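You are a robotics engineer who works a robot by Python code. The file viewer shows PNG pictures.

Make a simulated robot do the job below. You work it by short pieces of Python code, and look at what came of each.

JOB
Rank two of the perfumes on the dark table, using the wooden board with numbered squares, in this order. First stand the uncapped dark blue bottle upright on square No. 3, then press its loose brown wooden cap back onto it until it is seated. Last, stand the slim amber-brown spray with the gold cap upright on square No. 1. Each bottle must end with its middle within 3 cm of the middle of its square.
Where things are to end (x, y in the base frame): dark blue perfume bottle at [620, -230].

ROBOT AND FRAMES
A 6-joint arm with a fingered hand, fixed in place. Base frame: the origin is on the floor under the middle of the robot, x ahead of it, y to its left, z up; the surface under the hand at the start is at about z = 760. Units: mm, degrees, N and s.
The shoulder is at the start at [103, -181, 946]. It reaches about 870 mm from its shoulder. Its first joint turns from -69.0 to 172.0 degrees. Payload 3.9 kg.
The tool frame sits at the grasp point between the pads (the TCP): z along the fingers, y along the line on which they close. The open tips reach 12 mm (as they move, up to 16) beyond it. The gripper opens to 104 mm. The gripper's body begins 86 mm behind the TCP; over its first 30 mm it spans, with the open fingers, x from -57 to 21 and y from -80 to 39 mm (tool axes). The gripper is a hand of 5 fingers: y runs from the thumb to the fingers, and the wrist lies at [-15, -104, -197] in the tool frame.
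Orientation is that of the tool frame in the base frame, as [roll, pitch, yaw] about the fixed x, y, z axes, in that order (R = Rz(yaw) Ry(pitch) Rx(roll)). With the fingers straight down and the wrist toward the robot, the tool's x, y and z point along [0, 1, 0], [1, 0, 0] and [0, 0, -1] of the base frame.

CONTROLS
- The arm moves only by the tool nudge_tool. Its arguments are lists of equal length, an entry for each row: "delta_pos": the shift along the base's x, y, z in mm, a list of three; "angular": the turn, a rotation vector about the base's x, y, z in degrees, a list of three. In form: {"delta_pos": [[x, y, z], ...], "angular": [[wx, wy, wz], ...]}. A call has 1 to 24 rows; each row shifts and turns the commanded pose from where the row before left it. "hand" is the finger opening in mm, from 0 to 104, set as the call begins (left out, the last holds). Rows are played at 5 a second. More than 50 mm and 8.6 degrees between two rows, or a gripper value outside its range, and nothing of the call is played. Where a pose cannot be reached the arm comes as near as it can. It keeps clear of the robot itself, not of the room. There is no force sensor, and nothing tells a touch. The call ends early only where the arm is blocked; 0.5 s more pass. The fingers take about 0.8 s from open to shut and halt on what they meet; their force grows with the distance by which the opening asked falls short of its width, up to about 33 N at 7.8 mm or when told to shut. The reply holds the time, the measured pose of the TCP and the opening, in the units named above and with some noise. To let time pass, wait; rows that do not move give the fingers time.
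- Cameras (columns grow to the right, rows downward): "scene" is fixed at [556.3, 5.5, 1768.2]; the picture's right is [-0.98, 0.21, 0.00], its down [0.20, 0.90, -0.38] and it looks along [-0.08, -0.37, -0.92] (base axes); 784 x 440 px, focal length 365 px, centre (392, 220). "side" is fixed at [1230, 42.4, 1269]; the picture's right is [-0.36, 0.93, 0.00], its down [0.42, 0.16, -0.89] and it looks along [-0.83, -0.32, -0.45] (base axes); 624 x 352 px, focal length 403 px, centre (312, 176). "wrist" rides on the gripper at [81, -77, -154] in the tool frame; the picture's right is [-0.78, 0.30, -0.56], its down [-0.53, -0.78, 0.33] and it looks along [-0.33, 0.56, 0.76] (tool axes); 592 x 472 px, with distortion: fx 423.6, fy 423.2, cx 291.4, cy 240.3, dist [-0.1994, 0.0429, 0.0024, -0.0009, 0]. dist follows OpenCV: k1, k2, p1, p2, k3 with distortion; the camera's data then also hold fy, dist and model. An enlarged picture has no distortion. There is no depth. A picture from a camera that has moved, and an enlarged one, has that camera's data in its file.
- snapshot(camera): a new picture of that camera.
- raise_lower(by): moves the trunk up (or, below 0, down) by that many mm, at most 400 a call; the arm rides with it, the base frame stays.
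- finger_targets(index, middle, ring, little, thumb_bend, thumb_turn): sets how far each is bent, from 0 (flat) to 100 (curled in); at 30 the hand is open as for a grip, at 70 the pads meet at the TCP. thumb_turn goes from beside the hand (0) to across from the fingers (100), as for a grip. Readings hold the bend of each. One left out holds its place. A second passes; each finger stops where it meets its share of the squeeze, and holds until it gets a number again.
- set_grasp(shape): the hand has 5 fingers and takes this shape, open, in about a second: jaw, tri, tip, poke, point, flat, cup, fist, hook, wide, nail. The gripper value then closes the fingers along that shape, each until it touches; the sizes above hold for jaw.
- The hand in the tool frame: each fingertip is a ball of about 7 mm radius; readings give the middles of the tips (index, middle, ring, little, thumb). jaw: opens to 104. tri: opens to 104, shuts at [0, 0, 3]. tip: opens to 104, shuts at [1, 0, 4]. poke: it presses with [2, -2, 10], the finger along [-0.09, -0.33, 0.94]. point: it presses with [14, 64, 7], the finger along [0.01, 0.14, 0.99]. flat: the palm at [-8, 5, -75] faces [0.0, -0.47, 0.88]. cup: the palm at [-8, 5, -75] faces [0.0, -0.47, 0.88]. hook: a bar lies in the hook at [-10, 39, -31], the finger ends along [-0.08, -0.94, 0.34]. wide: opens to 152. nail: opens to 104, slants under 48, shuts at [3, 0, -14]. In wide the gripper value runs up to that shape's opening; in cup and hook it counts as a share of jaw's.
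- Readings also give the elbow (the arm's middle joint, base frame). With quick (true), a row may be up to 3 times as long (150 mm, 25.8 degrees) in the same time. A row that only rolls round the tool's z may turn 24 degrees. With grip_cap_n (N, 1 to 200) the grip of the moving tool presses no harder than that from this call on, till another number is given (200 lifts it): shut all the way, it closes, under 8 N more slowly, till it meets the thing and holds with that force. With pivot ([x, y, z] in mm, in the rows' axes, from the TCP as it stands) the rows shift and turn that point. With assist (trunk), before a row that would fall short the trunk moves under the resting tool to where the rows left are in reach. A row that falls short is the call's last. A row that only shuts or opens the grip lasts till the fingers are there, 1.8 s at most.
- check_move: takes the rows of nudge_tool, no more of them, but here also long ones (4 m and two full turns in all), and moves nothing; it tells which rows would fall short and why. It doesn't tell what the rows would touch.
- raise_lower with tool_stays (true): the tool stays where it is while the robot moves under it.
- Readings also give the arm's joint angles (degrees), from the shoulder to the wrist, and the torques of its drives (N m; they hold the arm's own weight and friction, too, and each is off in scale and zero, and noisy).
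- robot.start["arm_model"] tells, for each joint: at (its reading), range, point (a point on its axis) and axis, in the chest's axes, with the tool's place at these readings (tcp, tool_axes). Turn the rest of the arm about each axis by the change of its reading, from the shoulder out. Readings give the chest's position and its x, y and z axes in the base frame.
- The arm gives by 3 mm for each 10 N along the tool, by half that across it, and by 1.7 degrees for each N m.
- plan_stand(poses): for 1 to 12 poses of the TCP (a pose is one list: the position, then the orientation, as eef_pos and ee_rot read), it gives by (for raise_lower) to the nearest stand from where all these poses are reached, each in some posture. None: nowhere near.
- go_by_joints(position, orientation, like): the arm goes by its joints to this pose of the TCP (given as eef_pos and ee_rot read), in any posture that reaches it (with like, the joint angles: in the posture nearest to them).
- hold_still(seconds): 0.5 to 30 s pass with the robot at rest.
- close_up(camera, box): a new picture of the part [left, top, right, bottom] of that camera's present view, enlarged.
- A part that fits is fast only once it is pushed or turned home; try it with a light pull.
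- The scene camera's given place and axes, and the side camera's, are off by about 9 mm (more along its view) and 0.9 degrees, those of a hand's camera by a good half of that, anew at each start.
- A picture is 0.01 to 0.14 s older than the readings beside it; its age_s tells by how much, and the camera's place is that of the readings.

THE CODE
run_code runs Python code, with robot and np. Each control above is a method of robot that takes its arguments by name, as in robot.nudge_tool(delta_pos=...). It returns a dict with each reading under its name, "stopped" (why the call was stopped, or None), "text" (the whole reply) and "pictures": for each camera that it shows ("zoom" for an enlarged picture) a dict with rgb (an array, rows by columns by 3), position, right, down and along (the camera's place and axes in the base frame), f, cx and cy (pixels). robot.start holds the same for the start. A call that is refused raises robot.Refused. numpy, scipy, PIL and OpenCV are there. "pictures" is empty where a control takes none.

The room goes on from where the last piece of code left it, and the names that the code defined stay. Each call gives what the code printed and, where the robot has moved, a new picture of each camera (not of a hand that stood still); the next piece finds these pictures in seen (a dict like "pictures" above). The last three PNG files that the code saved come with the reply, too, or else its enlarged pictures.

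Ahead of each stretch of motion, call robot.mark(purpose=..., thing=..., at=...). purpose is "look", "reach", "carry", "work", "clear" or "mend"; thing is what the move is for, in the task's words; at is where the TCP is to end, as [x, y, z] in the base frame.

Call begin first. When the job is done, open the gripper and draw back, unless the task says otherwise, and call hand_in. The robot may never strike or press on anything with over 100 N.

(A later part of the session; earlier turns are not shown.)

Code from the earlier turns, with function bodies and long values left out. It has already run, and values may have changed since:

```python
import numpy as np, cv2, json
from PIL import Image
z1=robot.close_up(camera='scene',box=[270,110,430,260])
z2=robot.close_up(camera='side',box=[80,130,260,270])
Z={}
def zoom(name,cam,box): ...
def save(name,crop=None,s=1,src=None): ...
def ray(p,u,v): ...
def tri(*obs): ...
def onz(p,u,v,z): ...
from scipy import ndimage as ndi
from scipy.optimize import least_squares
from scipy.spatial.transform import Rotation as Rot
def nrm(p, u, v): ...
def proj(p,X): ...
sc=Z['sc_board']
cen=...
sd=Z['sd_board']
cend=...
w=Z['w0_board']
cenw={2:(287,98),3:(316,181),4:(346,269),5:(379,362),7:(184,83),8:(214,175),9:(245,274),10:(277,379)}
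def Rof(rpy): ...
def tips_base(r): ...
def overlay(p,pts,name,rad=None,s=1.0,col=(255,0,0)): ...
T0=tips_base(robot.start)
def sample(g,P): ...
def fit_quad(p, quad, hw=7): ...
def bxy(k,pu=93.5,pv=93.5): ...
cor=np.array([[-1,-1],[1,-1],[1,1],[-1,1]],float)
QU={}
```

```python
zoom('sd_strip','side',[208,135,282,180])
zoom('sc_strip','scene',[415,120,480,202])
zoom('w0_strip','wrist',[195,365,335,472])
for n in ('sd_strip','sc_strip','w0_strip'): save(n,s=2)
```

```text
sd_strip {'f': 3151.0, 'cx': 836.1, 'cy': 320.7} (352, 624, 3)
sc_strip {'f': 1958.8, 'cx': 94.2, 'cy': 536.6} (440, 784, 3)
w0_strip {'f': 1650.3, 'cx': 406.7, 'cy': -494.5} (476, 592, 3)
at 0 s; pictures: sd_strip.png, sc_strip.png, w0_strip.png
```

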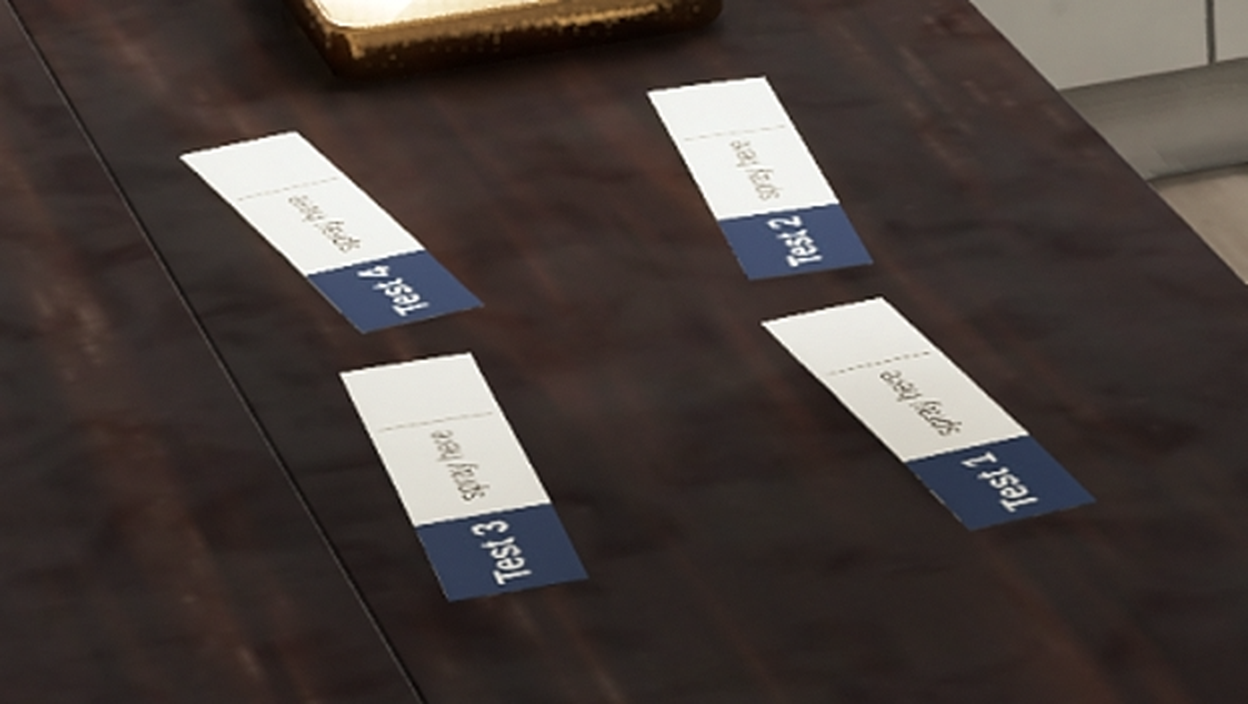

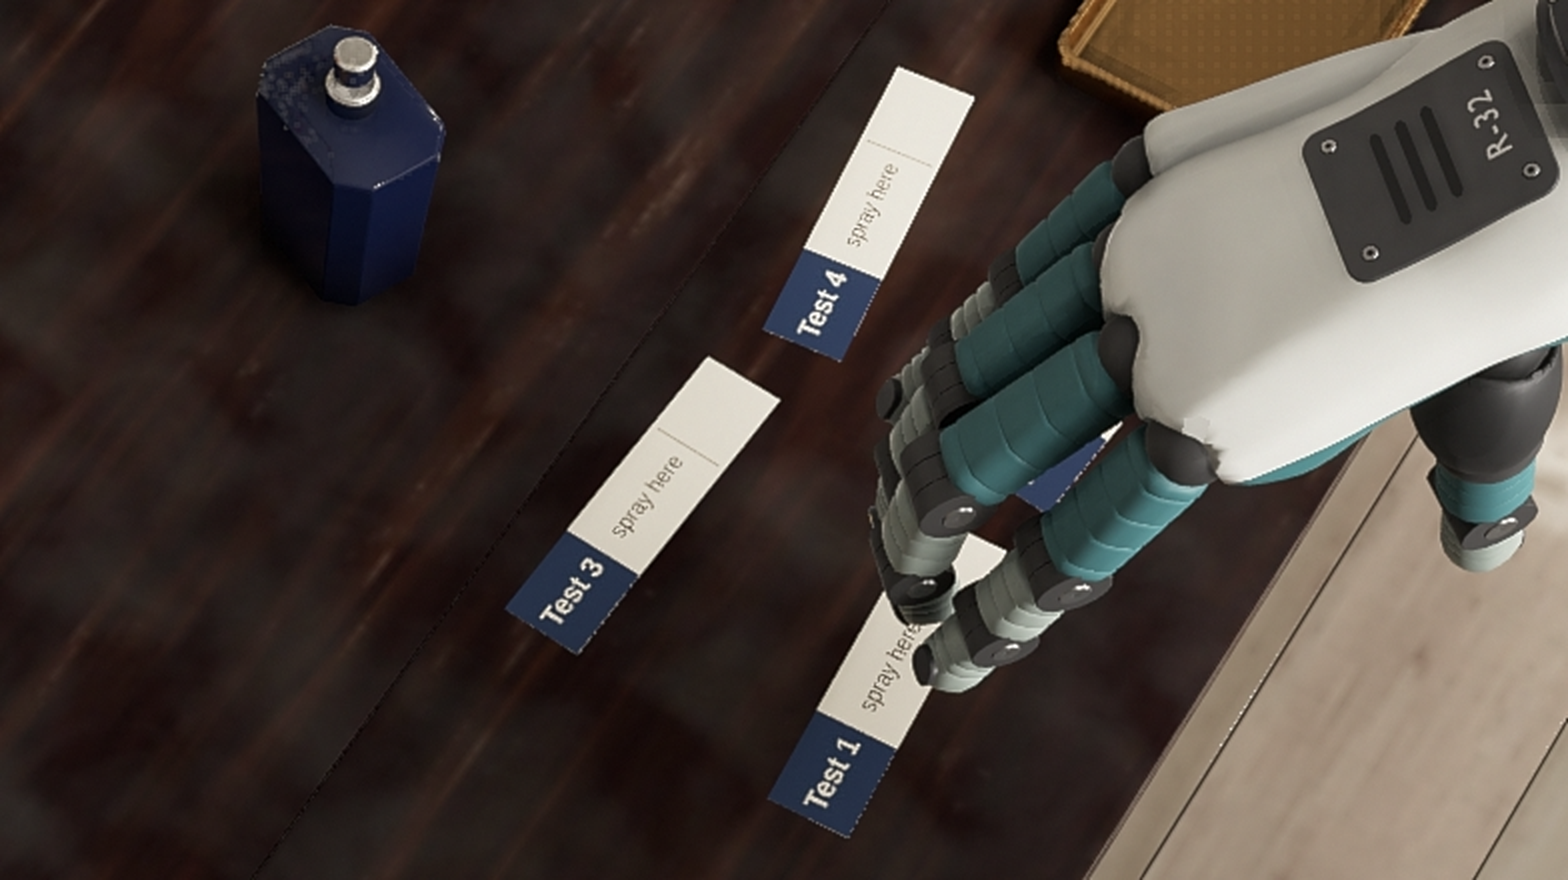

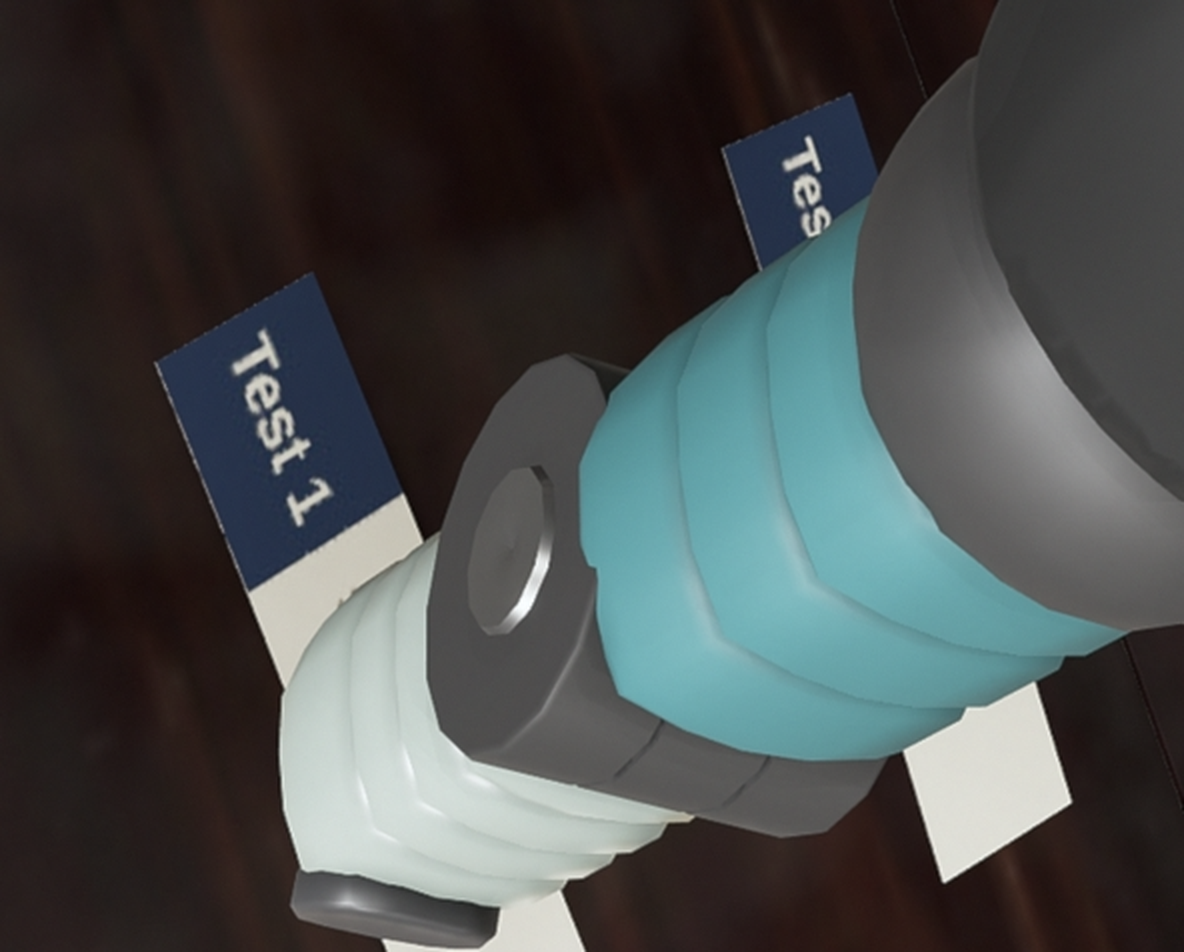

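```python
OBS=[]  # (camkey, pic, point name, u, v, sigma_px)
POSE={'w0':(np.array(robot.start['eef_pos']),Rof(robot.start['ee_rot']))}
FIX={}  # known points: name->(xyz,sigma)
def add(cam,p,name,u,v,s=1.0,sig=1.0): OBS.append((cam,p,name,u/s,v/s,sig))
strip={'3bA':((505,609),(448,601),(851,93)),'3bB':((579,655),(588,577),(722,149)),
'3wA':((709,356),(340,373),(1072,801)),'3wB':((780,399),(471,352),(944,883)),
'3mA':((567,531),(414,527),None),'3mB':((637,574),(549,503),None),
'1bA':((768,797),(970,531),(312,272)),'1bB':((848,838),(1097,501),(155,363)),
'1mA':((817,711),(908,462),(403,492)),'1mB':((896,749),(1028,434),(247,592)),
'4wA':((898,66),(180,156),None),'4wB':((975,97),(297,131),None),
'4mA':((804,248),(307,275),None),'4mB':((882,279),(423,250),None),
'4bA':((762,329),(363,333),None),'4bB':((840,362),(485,305),None)}
for n,(a,b,c) in strip.items():
    add('scene',Z['sc_strip'],n,*a,2,1);add('side',Z['sd_strip'],n,*b,2,1.2)
    if c: add('w0',Z['w0_strip'],n,*c,2,1.2)
for (nm,k),q in QU.items():
    p={'scene':sc,'side':sd,'wrist':w}[nm]
    for i in range(4): add('w0' if nm=='wrist' else nm,p,('sq',k,i),*q[i],1,0.4)
add('scene',Z['sc_blue'],'blue_top',386.5,118.5,1,2);add('side',Z['sd_blue'],'blue_top',288,46.5,1,2)
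add('scene',Z['sc_amb'],'amb_top',387.5,135,1,2);add('side',Z['sd_amb'],'amb_top',288.5,51,1,2);add('w0',w,'amb_top',985,531,2,1)
add('scene',Z['sc_cap'],'cap_top',382,200,1,3);add('side',Z['sd_cap'],'cap_top',302,118,1,3)
for i in range(5): FIX['t0_%d'%i]=(T0[i],1.2)
add('scene',Z['sc_hand'],'t0_0',393,497,1.5,4);add('scene',Z['sc_hand'],'t0_4',828,397,1.5,4)
for i,uv in enumerate([(588,584),(524,585),(466,566),(413,482),(724,494)]): add('side',Z['sd_hand'],'t0_%d'%i,*uv,2,3)
for i,uv in {0:(621,159),1:(690,209),2:(769,246),4:(413,884)}.items(): add('w0',Z['w0_hand'],'t0_%d'%i,*uv,2,3)
CAL={}
def corr(p,cam,cal=None):
    cal=CAL if cal is None else cal
    q=dict(p);B=np.array([p['right'],p['down'],p['along']],float).T
    u,_,vt=np.linalg.svd(B);B=u@vt
    if cam in('scene','side'):
        c=cal[cam];B2=B@Rot.from_rotvec(np.radians(c[3:])).as_matrix();pos=p['position']+B@c[:3]
    else:
        c=cal['wrist'];B2=B@Rot.from_rotvec(np.radians(c[3:])).as_matrix();pos=p['position']+B@c[:3]
        if cam in cal:
            e=cal[cam];B2=B2@Rot.from_rotvec(np.radians(e[3:])).as_matrix();pos=pos+e[:3]
    q['position']=pos;q['right'],q['down'],q['along']=B2.T
    return q
def sqpt(b,k,i=None):
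    x,y,z,th,pu,pv,hu,hv=b
    l=np.array([((k-1)%5-2)*pu,((k-1)//5)*pv])
    if i is not None: l=l+cor[i]*[hu,hv]
    eu=np.array([np.cos(th),np.sin(th)]);ev=np.array([eu[1],-eu[0]])
    return np.array([*(np.array([x,y])+l[0]*eu+l[1]*ev),z])
PTS={};BRD=np.array([620,-230,770,np.radians(-135),93.5,93.5,41,35.5])
def BA(verbose=True):
    global BRD
    cams=['scene','side','wrist']+sorted({o[0] for o in OBS}-{'scene','side'})
    names=sorted({o[2] for o in OBS if not isinstance(o[2],tuple)})
    x0=[CAL.get(c,np.zeros(6)) for c in cams]
    for n in names:
        if n not in PTS: PTS[n]=FIX[n][0] if n in FIX else tri(*[(o[1],o[3],o[4]) for o in OBS if o[2]==n])[0]
    x0=np.concatenate(x0+[BRD]+[PTS[n] for n in names])
    nc=len(cams)*6
    groups={}
    for j,o in enumerate(OBS): groups.setdefault((o[0],id(o[1])),[]).append(o)
    def unpack(x):
        return {c:x[6*i:6*i+6] for i,c in enumerate(cams)},x[nc:nc+8],{n:x[nc+8+3*i:nc+11+3*i] for i,n in enumerate(names)}
    def res(x,detail=False):
        cal,b,P=unpack(x);r=[];D=[]
        for (cam,_),os in groups.items():
            q=corr(os[0][1],cam,cal)
            for o in os:
                X=sqpt(b,o[2][1],o[2][2]) if isinstance(o[2],tuple) else P[o[2]]
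                e=(proj(q,X)-o[3:5])/o[5];r+=list(e);D.append((cam,o[2],e))
        if detail: return D
        for c in cams:
            sg={'scene':[6,6,9,.55,.55,.55],'side':[6,6,9,.55,.55,.55],'wrist':[3.5,3.5,5,.35,.35,.35]}.get(c,[.5,.5,.5,.12,.12,.12])
            r+=list(cal[c]/sg)
        for n in names:
            if n in FIX: r+=list((P[n]-FIX[n][0])/FIX[n][1])
        r+=[(b[0]-620)/4,(b[1]+230)/4]
        return np.array(r)
    s=least_squares(res,x0,loss='soft_l1',f_scale=2,x_scale='jac')
    cal,b,P=unpack(s.x);CAL.update(cal);PTS.update(P);BRD=b
    C=np.linalg.inv(s.jac.T@s.jac);sg=np.sqrt(np.diag(C));_,sb,sP=unpack(sg)
    if verbose:
        print('cost',s.cost,len(s.fun))
        for c in cams: print(c,cal[c].round(2))
        print('board',b.round(2),np.degrees(b[3]),sb.round(2))
        for n in names:
            if not n.startswith('t'): print(n,P[n].round(1),sP[n].round(1))
        for cam,n,e in res(s.x,True):
            if np.abs(e).max()>2.5: print('big',cam,n,e.round(1))
BA()
print([sqpt(BRD,k).round(1) for k in (1,3,6)])
```

```text
cost 16.05438985717325 381
scene [-1.08 -1.34 -5.4   0.8   0.24 -0.7 ]
side [-0.16 -6.39  2.32 -0.07  0.01  0.51]
wrist [ 3.13 -3.28 -7.17  0.13 -0.49  0.46]
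w0 [ 0.03  0.01  0.1   0.02 -0.05  0.05]
board [ 614.74 -232.03  773.93   -2.35   93.76   94.8    40.4    33.31] -134.92322200343554 [2.   1.5  1.86 0.   0.52 0.53 0.23 0.19]
1bA [ 279.4 -468.3  761.8] [1. 1. 2.]
1bB [ 259.8 -451.2  761.9] [1. 1. 2.]
1mA [ 258.  -492.6  762.8] [1.1 1.2 2. ]
1mB [ 238.5 -476.   762.6] [1.1 1.1 2. ]
3bA [ 339.6 -544.5  762. ] [1.2 1.4 2. ]
3bB [ 322.  -525.2  762. ] [1.1 1.3 2. ]
3mA [ 315.4 -566.4  762.6] [1.4 1.6 2.1]
3mB [ 298.6 -547.2  763.2] [1.4 1.5 2. ]
3wA [ 258.4 -617.8  762.3] [1.4 1.7 2. ]
3wB [ 240.8 -598.5  762.3] [1.3 1.6 2. ]
4bA [ 239.5 -624.2  762. ] [1.6 1.9 2.1]
4bB [ 219.3 -607.9  762.3] [1.6 1.8 2.1]
4mA [ 219.3 -649.8  762.7] [1.7 2.  2.1]
4mB [ 198.6 -634.8  762.1] [1.7 1.9 2.1]
4wA [ 171.9 -711.   762.1] [2.  2.3 2.1]
4wB [ 151.4 -694.7  762.3] [2.  2.3 2.1]
amb_top [ 575.2 -398.6  862.6] [1.8 1.3 1.6]
blue_top [ 358.7 -682.   852.2] [1.6 2.2 1.7]
cap_top [ 600.3 -528.7  799.8] [2.1 1.8 2. ]
[array([747.2, -99.3, 773.9]), array([ 614.7, -232. ,  773.9]), array([680. , -32.3, 773.9])]
at 0 s; pictures: none, as the robot has not moved
```

```python
def C(n):
    cam={'sc':'scene','sd':'side'}.get(n.split('_')[0],n.split('_')[0])
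    return corr(Z[n],cam)
a,b=C('sc_blue'),C('sd_blue')
for u,v in [((279,162),(222,142)),((362,264),(345,139)),((407,270),(376,131)),((287,124),(205,132)),((476,236),(390,102)),((384,155),(294,85))]:
    print(tri((a,*u),(b,*v)))
print('bottom',onz(b,262,315,761.5),onz(b,360,316,761.5),onz(b,388,303,761.5),onz(a,352,393,761.5),onz(a,388,399,761.5),onz(a,449,366,761.5))
for n in ('sc_cap','sd_cap','sd_blue'): save(n,s=2)
```

```text
(array([ 384.4, -693.3,  826.5]), [0.2, 0.2])
(array([ 369.8, -655.9,  827.4]), [0.3, 0.3])
(array([ 358.3, -652.3,  826.2]), [0.5, 0.5])
(array([ 379.6, -704.3,  826.7]), [0.3, 0.3])
(array([ 338.6, -659.5,  827.5]), [0.5, 0.5])
(array([ 359.1, -681.3,  838.6]), [0.3, 0.3])
bottom [ 380.54850128 -692.49113582  761.5       ] [ 369.73391012 -660.70114349  761.5       ] [ 357.95714009 -657.79536127  761.5       ] [ 368.8426562  -660.83275925  761.5       ] [ 359.48604786 -656.95172734  761.5       ] [ 340.47457248 -664.26004489  761.5       ]
at 0 s; pictures: sc_cap.png, sd_cap.png, sd_blue.png
```

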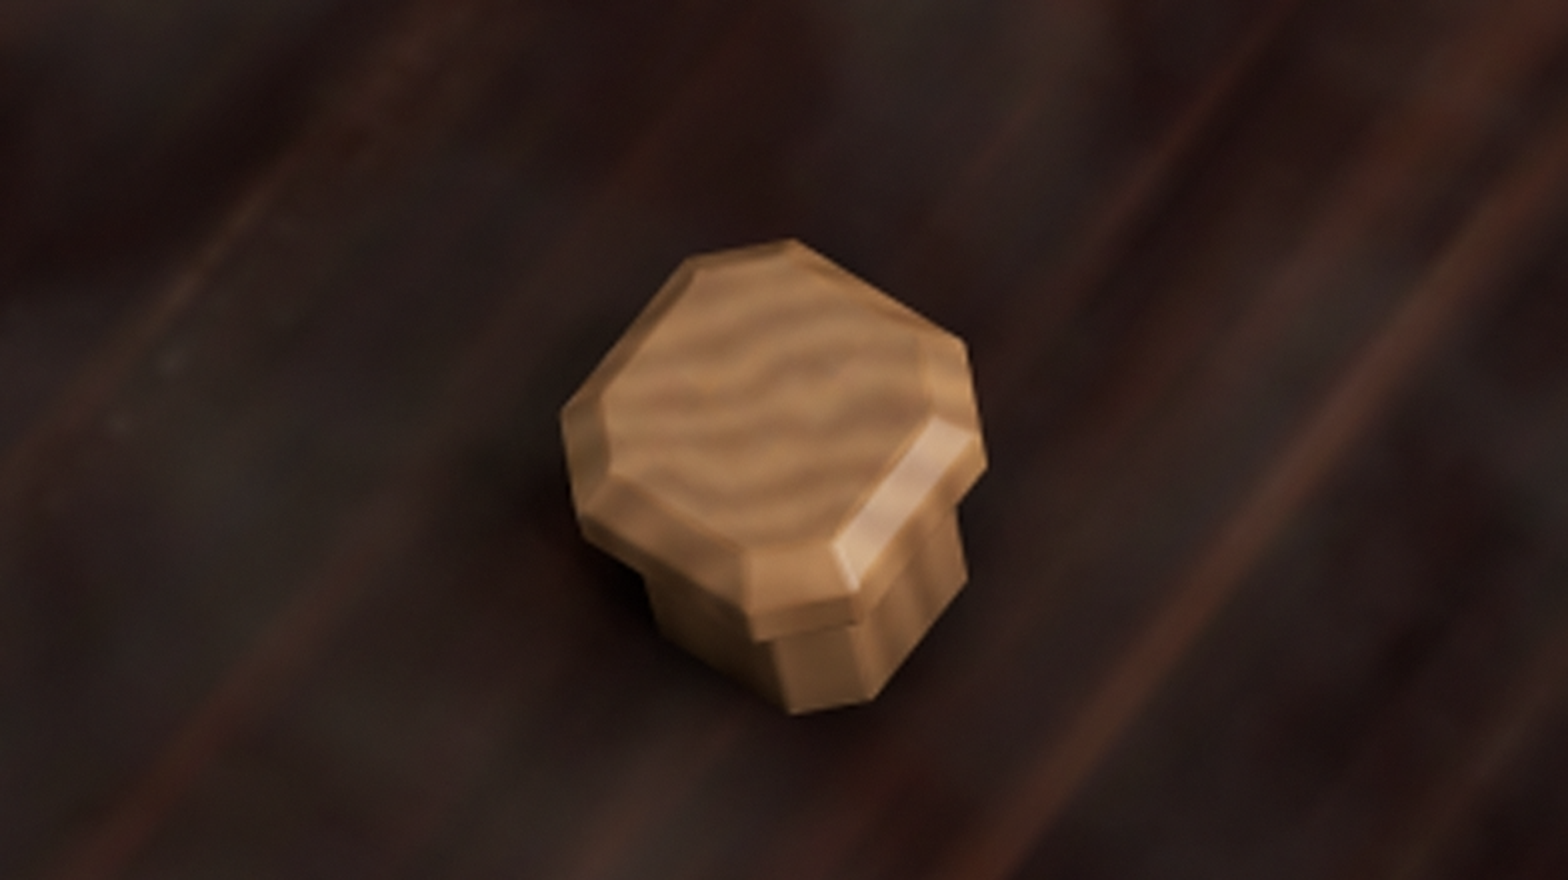

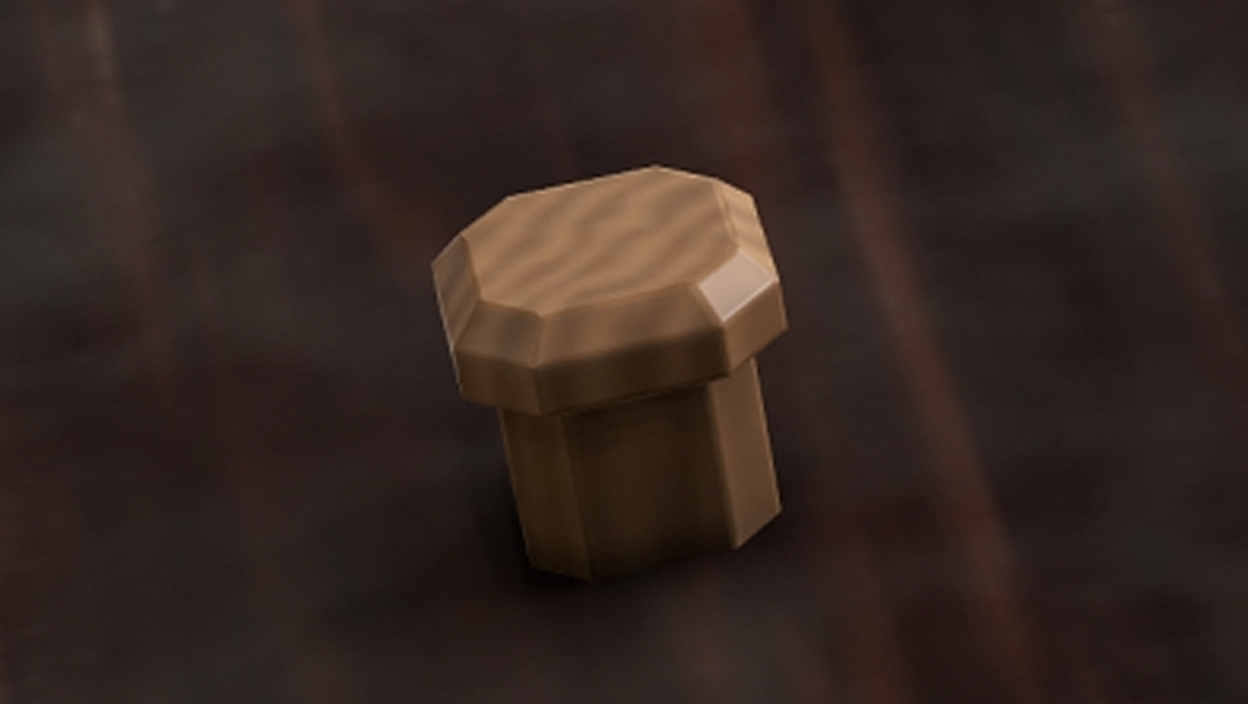

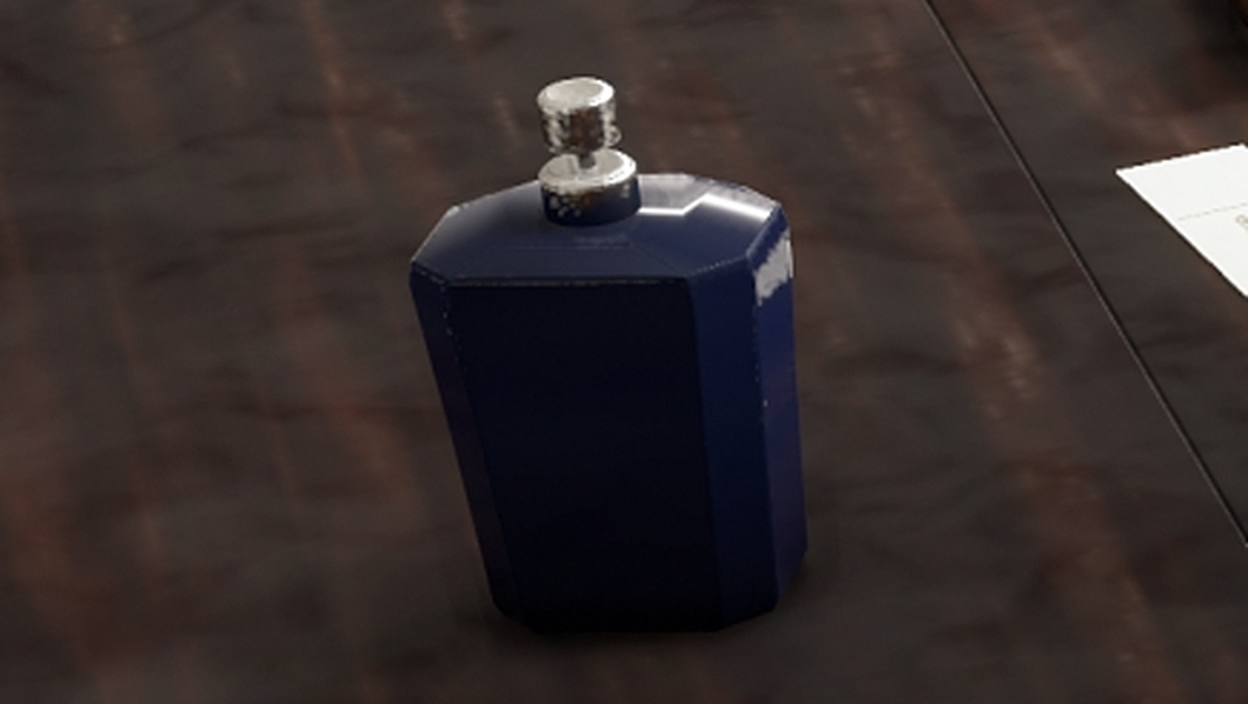

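```python
a,b=C('sc_cap'),C('sd_cap')
cappts={'top1':((612,473),(541,312)),'top2':((744,551),(696,284)),'top3':((836,542),(739,248)),'top0':((602,399),(481,301)),'top4':((934,416),(715,180)),
'mid1':((578,507),(537,365)),'mid2':((750,612),(722,324)),'mid3':((857,594),(779,279)),'mid0':((561,411),(452,349)),'mid4':((977,433),(752,195)),
'low2':((756,642),(730,374)),'low3':((860,621),(788,327)),'low1':((584,536),(541,416)),
'bot2':((792,715),(735,549)),'bot3':((874,699),(781,511)),'bot1':((661,635),(592,581))}
CP={}
for n,(u,v) in cappts.items():
    CP[n]=tri((a,*np.array(u)/2),(b,*np.array(v)/2));print(n,CP[n])
a=C('sc_amb');b=C('sd_amb')
print('amb',np.linalg.norm(onz(a,330,135,862)-onz(a,445,135,862)),onz(a,428,322,761.5),onz(b,316,316,761.5),onz(b,297,144,830))
a=C('sc_blue');b=C('sd_blue')
print('pump d',np.linalg.norm(onz(a,362,118,852)-onz(a,411,118,852)),'collar d',np.linalg.norm(onz(a,354,155,838.6)-onz(a,414,155,838.6)))
print([onz(a,*uv,826.8).round(1) for uv in [(361,88),(402,96),(484,198),(476,236),(407,270),(362,264),(279,162),(287,124)]])
# collar base height
for uv in [(296,105),(294,86),(288,47),(291,68)]:
    o,d=ray(b,*uv);t=((PTS['blue_top'][:2]-o[:2])@d[:2])/(d[:2]@d[:2]);print(uv,(o+t*d).round(1))
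for nm,(u,v) in {'green1':((278,85),(137,135)),'green2':((199,196),(164,204))}.items():
    print(nm,tri((corr(z1['pictures']['zoom'],'scene'),*u),(corr(z2['pictures']['zoom'],'side'),*v)))
```

```text
top1 (array([ 617. , -524.2,  799.5]), [0.2, 0.2])
top2 (array([ 604.8, -512.1,  799.2]), [0.4, 0.4])
top3 (array([ 595.8, -512.2,  798.7]), [0.2, 0.2])
top0 (array([ 616.8, -533.1,  799. ]), [0.2, 0.2])
top4 (array([ 583.8, -524.5,  798.9]), [0.2, 0.2])
mid1 (array([ 621.1, -523. ,  795. ]), [0.2, 0.2])
mid2 (array([ 605.7, -508. ,  794.8]), [0.1, 0.1])
mid3 (array([ 594.7, -508. ,  794.7]), [0.1, 0.1])
mid0 (array([ 621.3, -534.7,  794.7]), [0.0, 0.0])
mid4 (array([ 579.7, -523.4,  794.9]), [0.2, 0.2])
low2 (array([ 605.9, -508. ,  788. ]), [0.0, 0.0])
low3 (array([ 595. , -507.9,  788.3]), [0.2, 0.2])
low1 (array([ 621.4, -523.4,  788. ]), [0.1, 0.1])
bot2 (array([ 604.8, -512.7,  761.3]), [0.1, 0.1])
bot3 (array([ 596. , -512.7,  761.5]), [0.0, 0.0])
bot1 (array([ 616.9, -524.5,  761.6]), [0.0, 0.0])
amb 22.707926356464196 [ 575.65396849 -398.57043326  761.5       ] [ 575.17067098 -399.21952442  761.5       ] [ 577.8738272  -397.34461634  830.        ]
pump d 12.748661147303084 collar d 15.772545581825003
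[array([ 357.8, -712.2,  826.8]), array([ 347.6, -707.5,  826.8]), array([ 333.5, -670.9,  826.8]), array([ 338.4, -659.5,  826.8]), array([ 358.6, -652.5,  826.8]), array([ 369.8, -656.6,  826.8]), array([ 384.4, -692.9,  826.8]), array([ 379.7, -704.5,  826.8])]
(296, 105) [ 358.9 -682.3  831.3]
(294, 86) [ 358.7 -682.   838.1]
(288, 47) [ 358.7 -682.   852. ]
(291, 68) [ 358.8 -682.1  844.5]
green1 (array([ 656.1, -683.9,  859.7]), [1.0, 1.0])
green2 (array([ 744.7, -564. ,  865.9]), [0.3, 0.3])
at 0 s; pictures: none, as the robot has not moved
```

```python
def Rdown(thy):
    t=np.radians(thy);y=np.array([np.cos(t),np.sin(t),0]);z=np.array([0,0,-1.]);return np.array([np.cross(y,z),y,z]).T
def rpy(R): return Rot.from_matrix(R).as_euler('xyz',degrees=True)
def show(r):
    print({k:r[k] for k in r if k not in('text','pictures','arm_model','chest axes')})
def longrows(poses,p0,R0):
    dp=[];dw=[]
    for p,R in poses:
        dp.append((np.array(p,float)-p0).round(2).tolist());dw.append(np.degrees(Rot.from_matrix(R@R0.T).as_rotvec()).round(3).tolist());p0,R0=np.array(p,float),R
    return dict(delta_pos=dp,angular=dw)
p0,R0=POSE['w0']
for th3,thc,tha in ((-45,-45,-45),(45,-45,0),(0,-45,-20)):
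    poses=[((359,-682,900),Rdown(21.5)),((359,-682,808),Rdown(21.5)),((359,-682,900),Rdown(21.5)),((615,-232,900),Rdown(th3)),((615,-232,820),Rdown(th3)),((615,-232,930),Rdown(th3)),
    ((600,-529,920),Rdown(thc)),((600,-529,792),Rdown(thc)),((600,-529,930),Rdown(thc)),((615,-232,940),Rdown(thc)),((615,-232,870),Rdown(thc)),((615,-232,930),Rdown(thc)),
    ((575,-399,900),Rdown(tha)),((575,-399,815),Rdown(tha)),((575,-399,960),Rdown(tha)),((747,-99,960),Rdown(tha)),((747,-99,825),Rdown(tha)),((747,-99,950),Rdown(tha))]
    r=robot.check_move(**longrows(poses,p0,R0));print(th3,thc,tha,r['text'])
    print(robot.plan_stand(poses=[list(map(float,p))+rpy(R).round(2).tolist() for p,R in [poses[i] for i in (0,1,4,5,7,8,9,13,14,15,16)]])['text'])
```

```text
-45 -45 -45 would fall short: row 1, 2, 3, 4, 5, 6, 7, 10, 11, 12, 13, 15, 16, 17, 18 (row 1: joint 5 at its end (1 is at the shoulder); short by 361.0 mm and 21.0 degrees; another posture of the arm reaches the last pose; with assist the robot looks for a place from which the rows are in reach)
fingertips at the last pose, as now bent (base frame): [[792.0, -134.0, 949.0], [780.0, -147.0, 948.0], [768.0, -159.0, 952.0], [756.0, -168.0, 971.0], [705.0, -55.0, 950.0]]
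by: None
45 -45 0 would fall short: row 1, 2, 3, 4, 5, 6, 7, 10, 11, 12, 13, 16, 17, 18 (row 1: joint 5 at its end (1 is at the shoulder); short by 361.0 mm and 21.0 degrees; another posture of the arm reaches the last pose; with assist the robot looks for a place from which the rows are in reach)
fingertips at the last pose, as now bent (base frame): [[804.0, -91.0, 949.0], [805.0, -108.0, 948.0], [805.0, -125.0, 952.0], [803.0, -140.0, 971.0], [687.0, -97.0, 950.0]]
by: None
0 -45 -20 would fall short: row 1, 2, 3, 4, 5, 6, 7, 10, 11, 12, 13, 16, 17, 18 (row 1: joint 5 at its end (1 is at the shoulder); short by 361.0 mm and 21.0 degrees; another posture of the arm reaches the last pose; with assist the robot looks for a place from which the rows are in reach)
fingertips at the last pose, as now bent (base frame): [[803.0, -111.0, 949.0], [798.0, -128.0, 948.0], [792.0, -144.0, 952.0], [785.0, -157.0, 971.0], [691.0, -77.0, 950.0]]
by: None
at 0 s; pictures: scene, wrist, side
```

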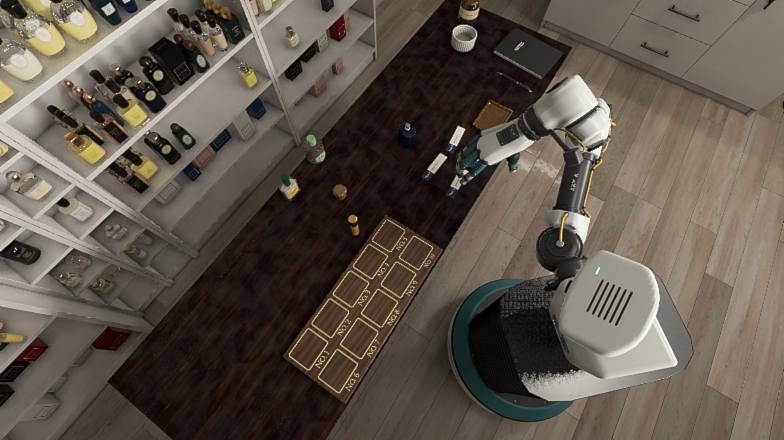

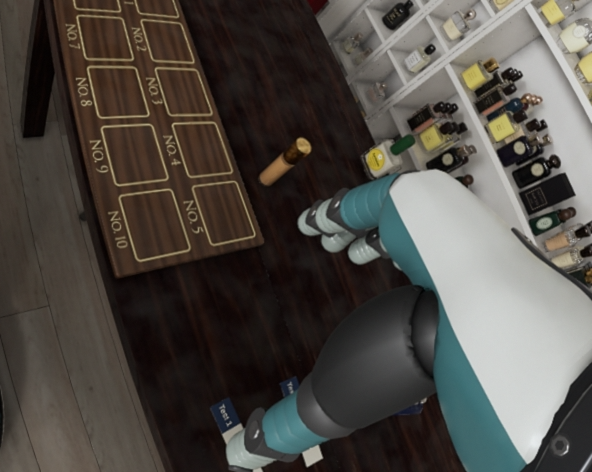

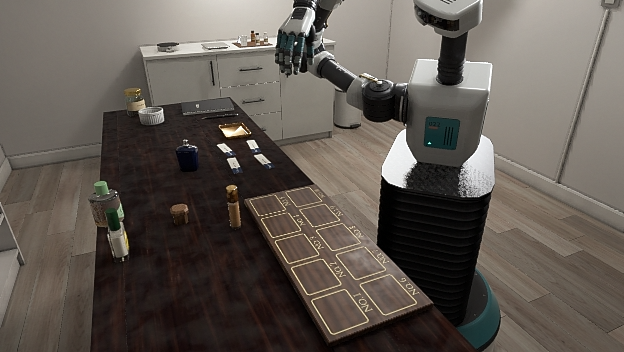

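```python
AM=robot.start['arm_model']
q0=np.array(AM['at']);AX=np.array(AM['axis']);PT=np.array(AM['point']);RG=np.array(AM['range'])
act=[0,1,3,4,5,6]
def fkc(q):
    R=np.eye(3);t=np.zeros(3);pts=[]
    for i in range(7):
        pts.append(R@PT[i]+t)
        if i==2: continue
        Ri=Rot.from_rotvec(AX[i]/np.linalg.norm(AX[i])*np.radians(q[i]-q0[i])).as_matrix()
        t=t+R@(PT[i]-Ri@PT[i]);R=R@Ri
    u,_,vt=np.linalg.svd(np.array(AM['tool_axes']).T)
    return R@np.array(AM['tcp'])+t,R@(u@vt),np.array(pts)
CH0=(np.array(robot.start['chest position']),np.array(robot.start['chest axes']).T)
def fk(q,ch=None):
    c,Rc=CH0 if ch is None else ch
    p,R,pts=fkc(q);return c+Rc@p,Rc@R,c+pts@Rc.T
def ik(p,R,qi,ch=None,bound=False):
    def f(x):
        q=np.zeros(7);q[act]=x;pp,RR,_=fk(q,ch)
        return np.r_[pp-p,200*Rot.from_matrix(RR@R.T).as_rotvec()]
    s=least_squares(f,np.clip(np.array(qi)[act],RG[act,0]+.1,RG[act,1]-.1) if bound else np.array(qi)[act],bounds=(RG[act,0],RG[act,1]) if bound else (-np.inf,np.inf))
    q=np.zeros(7);q[act]=s.x;return q,np.linalg.norm(s.fun)
print(fk(q0))
for nm,p,ths in (('blue',(359,-682,808),(21.5,-68.5)),('blue up',(359,-682,900),(21.5,-68.5)),('sq3',(615,-232,820),(45,0,-45)),('sq3up',(615,-232,940),(45,0,-45)),('cap',(600,-529,792),(45,0,-45)),('amb',(575,-399,815),(0,-45)),('sq1',(747,-99,826),(45,20,0,-20))):
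    for th in ths:
        q,e=ik(np.array(p,float),Rdown(th),q0);print(nm,th,q.round(0),round(e,1),'elbow',fk(q)[2][3].round(0), robot.plan_stand(poses=[list(map(float,p))+rpy(Rdown(th)).round(2).tolist()])['text'])
```

```text
(array([ 256.90132, -354.42552, 1063.59816]), array([[-1.37147313e-03,  1.00001435e+00,  2.27623873e-04],
       [ 1.00000137e+00,  1.42180732e-03, -2.77966143e-03],
       [-2.80536331e-03,  2.23077166e-04, -1.00001746e+00]]), array([[ 104.14518, -110.24577,  945.91092],
       [ 104.13768, -179.94656,  945.88955],
       [  55.32674, -264.3258 ,  964.6137 ],
       [ -48.13298, -461.30587, 1036.04107],
       [   4.36538, -428.4762 , 1116.56046],
       [ 152.44126, -369.04724, 1260.87959],
       [ 185.46988, -369.08422, 1216.97473]]))
blue 21.5 [ 33.  95.   0.  48. 121. -92. -61.] 33.6 elbow [ 127. -510.  982.] by: None
blue -68.5 [  40.   84.    0.   82.   52. -103.   53.] 77.6 elbow [ 144. -509.  920.] by: 300.0
blue up 21.5 [  61.   92.    0.   57.  101. -105.  -48.] 15.0 elbow [ 120. -511.  973.] by: 200.0
blue up -68.5 [  59.   82.    0.   84.   46. -114.   45.] 52.0 elbow [ 155. -508.  929.] by: 300.0
sq3 45 [  71.   18.    0.  106.   50. -120.  -16.] 0.0 elbow [ 365. -281.  766.] by: 0.0
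sq3 0 [ -5. 158.   0. 121.  62. -11.  99.] 0.0 elbow [ 266. -304. 1208.] by: 100.0
sq3 -45 [ -8. 187.   0. 118. 109. -23. 114.] 0.0 elbow [ 289. -142. 1220.] by: 100.0
sq3up 45 [  90.   16.    0.   97.   52. -131.  -12.] 0.0 elbow [ 412. -269.  858.] by: 100.0
sq3up 0 [  4. 179.   0. 101. 179. -25.   1.] 0.0 elbow [ 229. -186. 1254.] by: 100.0
sq3up -45 [  2. 192.   0. 104. 150. -36.  73.] 0.0 elbow [ 240. -114. 1242.] by: 100.0
cap 45 [-34. 137.   0.  40. 194. -73. -87.] 0.0 elbow [ 320. -405. 1061.] by: 0.0
cap 0 [ -6. 126.   0.  87. 130. -28.  -4.] 0.0 elbow [ 219. -448. 1106.] by: 0.0
cap -45 [ -7. 126.   0. 100.  76. -43.  85.] 0.0 elbow [ 222. -446. 1106.] by: 0.0
amb 0 [  8. 121.   0. 117.  85. -33.  44.] 0.0 elbow [ 172. -463. 1106.] by: 0.0
amb -45 [ -0. 138.   0. 120.  73. -48. 107.] 0.0 elbow [ 221. -400. 1166.] by: 0.0
sq1 45 [  90.   -6.    0.   64.   21. -103.  -30.] 0.0 elbow [ 422. -145.  856.] by: 0.0
sq1 20 [  86.  -11.    0.   71.    2. -100.  -10.] 0.0 elbow [ 410. -114.  834.] by: 0.0
sq1 0 [ 84. -16.   0.  70. -14. -97.   5.] 0.0 elbow [402. -89. 830.] by: 0.0
sq1 -20 [-26. 200.   0.  75. 161. -27.  54.] 0.0 elbow [ 352.  -66. 1136.] by: 0.0
at 0 s; pictures: scene, wrist, side
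```

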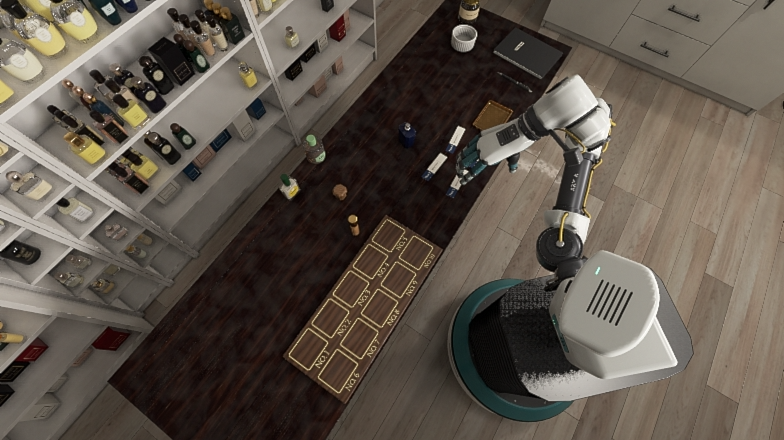

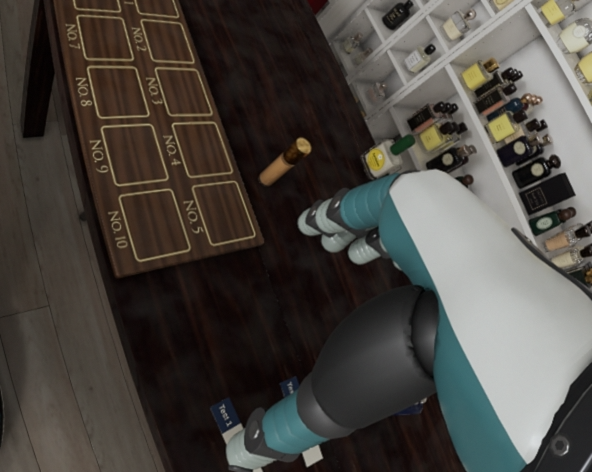

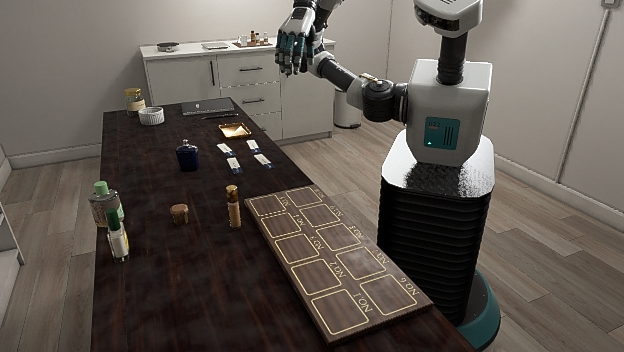

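```python
# fast FK
def rotm(a,t):
    K=np.array([[0,-a[2],a[1]],[a[2],0,-a[0]],[-a[1],a[0],0]]);return np.eye(3)+np.sin(t)*K+(1-np.cos(t))*K@K
AXn=[a/np.linalg.norm(a) if np.any(a) else a for a in AX]
u,_,vt=np.linalg.svd(np.array(AM['tool_axes']).T);RT0=u@vt
def fkj(q,ch):
    R=ch[1].copy();t=ch[0].copy();pts=[];axs=[]
    for i in range(7):
        pts.append(R@PT[i]+t);axs.append(R@AXn[i])
        if i==2: continue
        Ri=rotm(AXn[i],np.radians(q[i]-q0[i]));t=t+R@(PT[i]-Ri@PT[i]);R=R@Ri
    p=R@np.array(AM['tcp'])+t
    J=np.array([np.r_[np.cross(axs[i],p-pts[i]),200*axs[i]] for i in act]).T
    return p,R@RT0,np.array(pts),J
def ik2(p,R,qi,ch,n=60):
    q=np.array(qi,float)
    for _ in range(n):
        pp,RR,pts,J=fkj(q,ch);e=np.r_[np.array(p)-pp,200*cv2.Rodrigues(R@RR.T)[0].ravel()]
        if np.linalg.norm(e)<.05: break
        d=np.degrees(np.linalg.solve(J.T@J+25*np.eye(6),J.T@e));m=np.abs(d).max()
        q[act]+=d*min(1,15/m)
    return q,np.linalg.norm(e),pts,np.linalg.svd(J,compute_uv=False)[-1]
def chh(h): return (CH0[0]+[0,0,h],CH0[1])
def Rt(thy,al=0,be=0): return Rdown(thy)@rotm([0,1,0],np.radians(al))@rotm([1,0,0],np.radians(be))
qB=np.array([50,30,0,80,50,-70,0.])
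def marg(q): return min(np.minimum(q-RG[:,0],RG[:,1]-q)[act])
def rep(nm,p,R,h,qi=qB):
    q,e,pts,sv=ik2(p,R,qi,chh(h))
    print(f'{nm:26s} h{h}',q[act].round(0),'err %.0f'%e,'marg %.0f'%marg(q),'sv %.0f'%sv,'elb',pts[3].round(0),'wr',pts[5].round(0))
for h in (150,250,350):
    for nm,p,ths in (('blue',(359,-682,808),(21.5,-68.5,-158.5)),('sq3',(615,-232,820),(45,0,-45,-90)),('sq3up',(615,-232,930),(45,0,-45)),('cap',(600,-529,792),(45,0,-45,-90)),('amb',(575,-399,815),(0,-45)),('sq1',(747,-99,826),(20,-20,-45))):
        for th in ths: rep(nm+' %g'%th,p,Rt(th),h)
```

```text
blue 21.5                  h150 [ -8.  97.  52. 155. -60. -83.] err 57 marg 9 sv 5 elb [ 174. -503. 1132.] wr [ 318. -745.  997.]
blue -68.5                 h150 [  2.  84. 108.  57. -85.  89.] err 174 marg 30 sv 21 elb [ 121. -488.  972.] wr [ 436. -494.  982.]
blue -158.5                h150 [  41.   59.   69.   26. -126.  130.] err 0 marg -11 sv 30 elb [ 191. -464.  947.] wr [ 451. -630. 1005.]
sq3 45                     h150 [  52.   17.  104.   43. -103.  -27.] err 0 marg 12 sv 83 elb [ 295. -275.  841.] wr [ 552. -317. 1017.]
sq3 0                      h150 [  48.    1.  110.    1. -100.    0.] err 0 marg 15 sv 81 elb [ 282. -187.  815.] wr [ 511. -247. 1017.]
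sq3 -45                    h150 [ 51. -12.  98. -38. -99.  33.] err 0 marg 11 sv 102 elb [ 293. -110.  832.] wr [ 531. -169. 1017.]
sq3 -90                    h150 [  61.  -14.   77.  -53. -113.   75.] err 0 marg 2 sv 106 elb [ 334. -103.  868.] wr [ 600. -128. 1017.]
sq3up 45                   h150 [  65.   18.  106.   48. -116.  -19.] err 0 marg -1 sv 75 elb [ 346. -281.  891.] wr [ 552. -317. 1127.]
sq3up 0                    h150 [  63.    1.  111.    1. -116.    1.] err 0 marg -1 sv 71 elb [ 347. -187.  869.] wr [ 511. -247. 1127.]
sq3up -45                  h150 [  65.  -12.   99.  -40. -112.   25.] err 0 marg 3 sv 99 elb [ 351. -110.  885.] wr [ 531. -169. 1127.]
cap 45                     h150 [ 67.  46.  54.  66. -93. -65.] err 0 marg 22 sv 39 elb [ 290. -418.  957.] wr [ 537. -614.  989.]
cap 0                      h150 [ 43.  51.  85.  53. -71.  -4.] err 0 marg 44 sv 61 elb [ 208. -439.  915.] wr [ 496. -544.  989.]
cap -45                    h150 [ 45.  38.  88.  13. -85.  40.] err 0 marg 30 sv 76 elb [ 238. -384.  871.] wr [ 516. -466.  989.]
cap -90                    h150 [  60.   25.   69.  -17. -100.   71.] err 0 marg 15 sv 84 elb [ 315. -320.  881.] wr [ 585. -425.  989.]
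amb 0                      h150 [ 34.  45. 112.  41. -82.  16.] err 0 marg 32 sv 55 elb [ 187. -416.  877.] wr [ 471. -414. 1012.]
amb -45                    h150 [  43.   22.  108.   -3. -102.   40.] err 0 marg 13 sv 75 elb [ 247. -303.  822.] wr [ 491. -336. 1012.]
sq1 20                     h150 [ 70. -11.  71.   1. -84. -14.] err 0 marg 12 sv 102 elb [ 368. -114.  905.] wr [ 654. -149. 1023.]
sq1 -20                    h150 [ 69. -19.  64. -31. -81.  27.] err 0 marg 4 sv 95 elb [357. -70. 911.] wr [ 644.  -77. 1023.]
sq1 -45                    h150 [ 74. -21.  51. -44. -86.  55.] err 0 marg 2 sv 76 elb [370. -60. 936.] wr [ 663.  -36. 1023.]
blue 21.5                  h250 [-13.  89.  54. 153. -52. -87.] err 0 marg 11 sv 14 elb [ 125. -511. 1173.] wr [ 267. -734. 1005.]
blue -68.5                 h250 [-30.  92. 105.  48. -42. 104.] err 183 marg 36 sv 12 elb [  82. -502. 1118.] wr [ 356. -508.  962.]
blue -158.5                h250 [  42.   50.   57.   18. -113.  128.] err 0 marg 2 sv 39 elb [ 208. -433. 1007.] wr [ 451. -630. 1005.]
sq3 45                     h250 [ 45.  14.  96.  39. -91. -36.] err 0 marg 24 sv 96 elb [ 260. -262.  914.] wr [ 552. -317. 1017.]
sq3 0                      h250 [ 39.   1. 103.   1. -83.   0.] err 0 marg 24 sv 95 elb [ 234. -186.  890.] wr [ 511. -247. 1017.]
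sq3 -45                    h250 [ 42. -11.  91. -36. -85.  41.] err 0 marg 12 sv 104 elb [ 250. -117.  904.] wr [ 531. -169. 1017.]
sq3 -90                    h250 [  54.  -13.   70.  -49. -103.   86.] err 0 marg 10 sv 100 elb [ 304. -107.  941.] wr [ 600. -128. 1017.]
sq3up 45                   h250 [  53.   17.  105.   44. -105.  -27.] err 0 marg 10 sv 82 elb [ 299. -276.  944.] wr [ 552. -317. 1127.]
sq3up 0                    h250 [  49.    1.  110.    1. -102.    0.] err 0 marg 13 sv 80 elb [ 288. -187.  919.] wr [ 511. -247. 1127.]
sq3up -45                  h250 [  52.  -12.   99.  -38. -100.   32.] err 0 marg 11 sv 102 elb [ 298. -110.  935.] wr [ 531. -169. 1127.]
cap 45                     h250 [ 74.  40.  27.  59. -82. -83.] err 0 marg 25 sv 8 elb [ 325. -392. 1067.] wr [ 537. -614.  989.]
cap 0                      h250 [ 40.  44.  74.  48. -61. -12.] err 0 marg 54 sv 70 elb [ 211. -408.  979.] wr [ 496. -544.  989.]
cap -45                    h250 [ 41.  33.  77.   8. -70.  40.] err 0 marg 45 sv 92 elb [ 227. -358.  944.] wr [ 516. -466.  989.]
cap -90                    h250 [ 55.  22.  58. -18. -86.  78.] err 0 marg 29 sv 77 elb [ 301. -305.  960.] wr [ 585. -425.  989.]
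amb 0                      h250 [ 28.  36. 103.  33. -71.   8.] err 0 marg 41 sv 78 elb [ 168. -377.  936.] wr [ 471. -414. 1012.]
amb -45                    h250 [ 35.  19.  99.  -7. -86.  44.] err 0 marg 29 sv 92 elb [ 207. -286.  898.] wr [ 491. -336. 1012.]
sq1 20                     h250 [ 64. -11.  63.   1. -70. -15.] err 0 marg 12 sv 94 elb [ 348. -119.  978.] wr [ 654. -149. 1023.]
sq1 -20                    h250 [ 63. -18.  56. -32. -67.  32.] err 0 marg 5 sv 84 elb [339. -79. 983.] wr [ 644.  -77. 1023.]
sq1 -45                    h250 [ 70. -20.  41. -46. -73.  64.] err 0 marg 3 sv 63 elb [ 358.  -69. 1012.] wr [ 663.  -36. 1023.]
blue 21.5                  h350 [ 32.  62.  30. 105. -67. -89.] err 0 marg 28 sv 11 elb [ 163. -471. 1147.] wr [ 267. -734. 1005.]
blue -68.5                 h350 [ -9.  62.  80.  21. -45.  89.] err 0 marg 57 sv 50 elb [  53. -472. 1146.] wr [ 307. -590. 1005.]
blue -158.5                h350 [ 57.  40.  21.   2. -88. 125.] err 0 marg 19 sv 11 elb [ 278. -393. 1109.] wr [ 451. -630. 1005.]
sq3 45                     h350 [ 41.  12.  83.  38. -77. -46.] err 0 marg 35 sv 100 elb [ 245. -247. 1003.] wr [ 552. -317. 1017.]
sq3 0                      h350 [ 34.   1.  90.   1. -66.   0.] err 0 marg 24 sv 99 elb [ 208. -185.  980.] wr [ 511. -247. 1017.]
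sq3 -45                    h350 [ 38.  -9.  78. -36. -70.  51.] err 0 marg 14 sv 96 elb [ 227. -128.  991.] wr [ 531. -169. 1017.]
sq3 -90                    h350 [ 51. -11.  55. -46. -91.  97.] err 0 marg 12 sv 83 elb [ 294. -116. 1031.] wr [ 600. -128. 1017.]
sq3up 45                   h350 [ 45.  15.  97.  40. -92. -35.] err 0 marg 23 sv 95 elb [ 262. -263. 1016.] wr [ 552. -317. 1127.]
sq3up 0                    h350 [ 40.   1. 104.   1. -85.   0.] err 0 marg 24 sv 94 elb [ 238. -186.  992.] wr [ 511. -247. 1127.]
sq3up -45                  h350 [ 43. -11.  92. -36. -86.  40.] err 0 marg 12 sv 104 elb [ 253. -116. 1006.] wr [ 531. -169. 1127.]
cap 45                     h350 [ 73.  35.  15.  61. -74. -95.] err 58 marg 13 sv 13 elb [ 308. -373. 1118.] wr [ 522. -573.  999.]
cap 0                      h350 [ 45.  35.  54.  48. -50. -26.] err 0 marg 52 sv 53 elb [ 242. -372. 1062.] wr [ 496. -544.  989.]
cap -45                    h350 [ 42.  26.  58.   1. -52.  41.] err 0 marg 49 sv 85 elb [ 240. -327. 1031.] wr [ 516. -466.  989.]
cap -90                    h350 [ 59.  19.  33. -23. -67.  87.] err 0 marg 31 sv 44 elb [ 320. -287. 1067.] wr [ 585. -425.  989.]
amb 0                      h350 [ 27.  28.  89.  28. -59.  -1.] err 0 marg 51 sv 90 elb [ 167. -336. 1009.] wr [ 471. -414. 1012.]
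amb -45                    h350 [ 31.  15.  85. -12. -69.  48.] err 0 marg 38 sv 101 elb [ 190. -266.  987.] wr [ 491. -336. 1012.]
sq1 20                     h350 [ 64.  -9.  44.   3. -52. -17.] err 0 marg 14 sv 64 elb [ 348. -127. 1077.] wr [ 654. -149. 1023.]
sq1 -20                    h350 [ 64. -15.  36. -36. -50.  44.] err 0 marg 8 sv 54 elb [ 342.  -93. 1081.] wr [ 644.  -77. 1023.]
sq1 -45                    h350 [ 80. -16.   2. -53. -52.  88.] err 1 marg -0 sv 0 elb [ 391.  -86. 1156.] wr [ 662.  -36. 1023.]
at 0 s; pictures: none, as the robot has not moved
```

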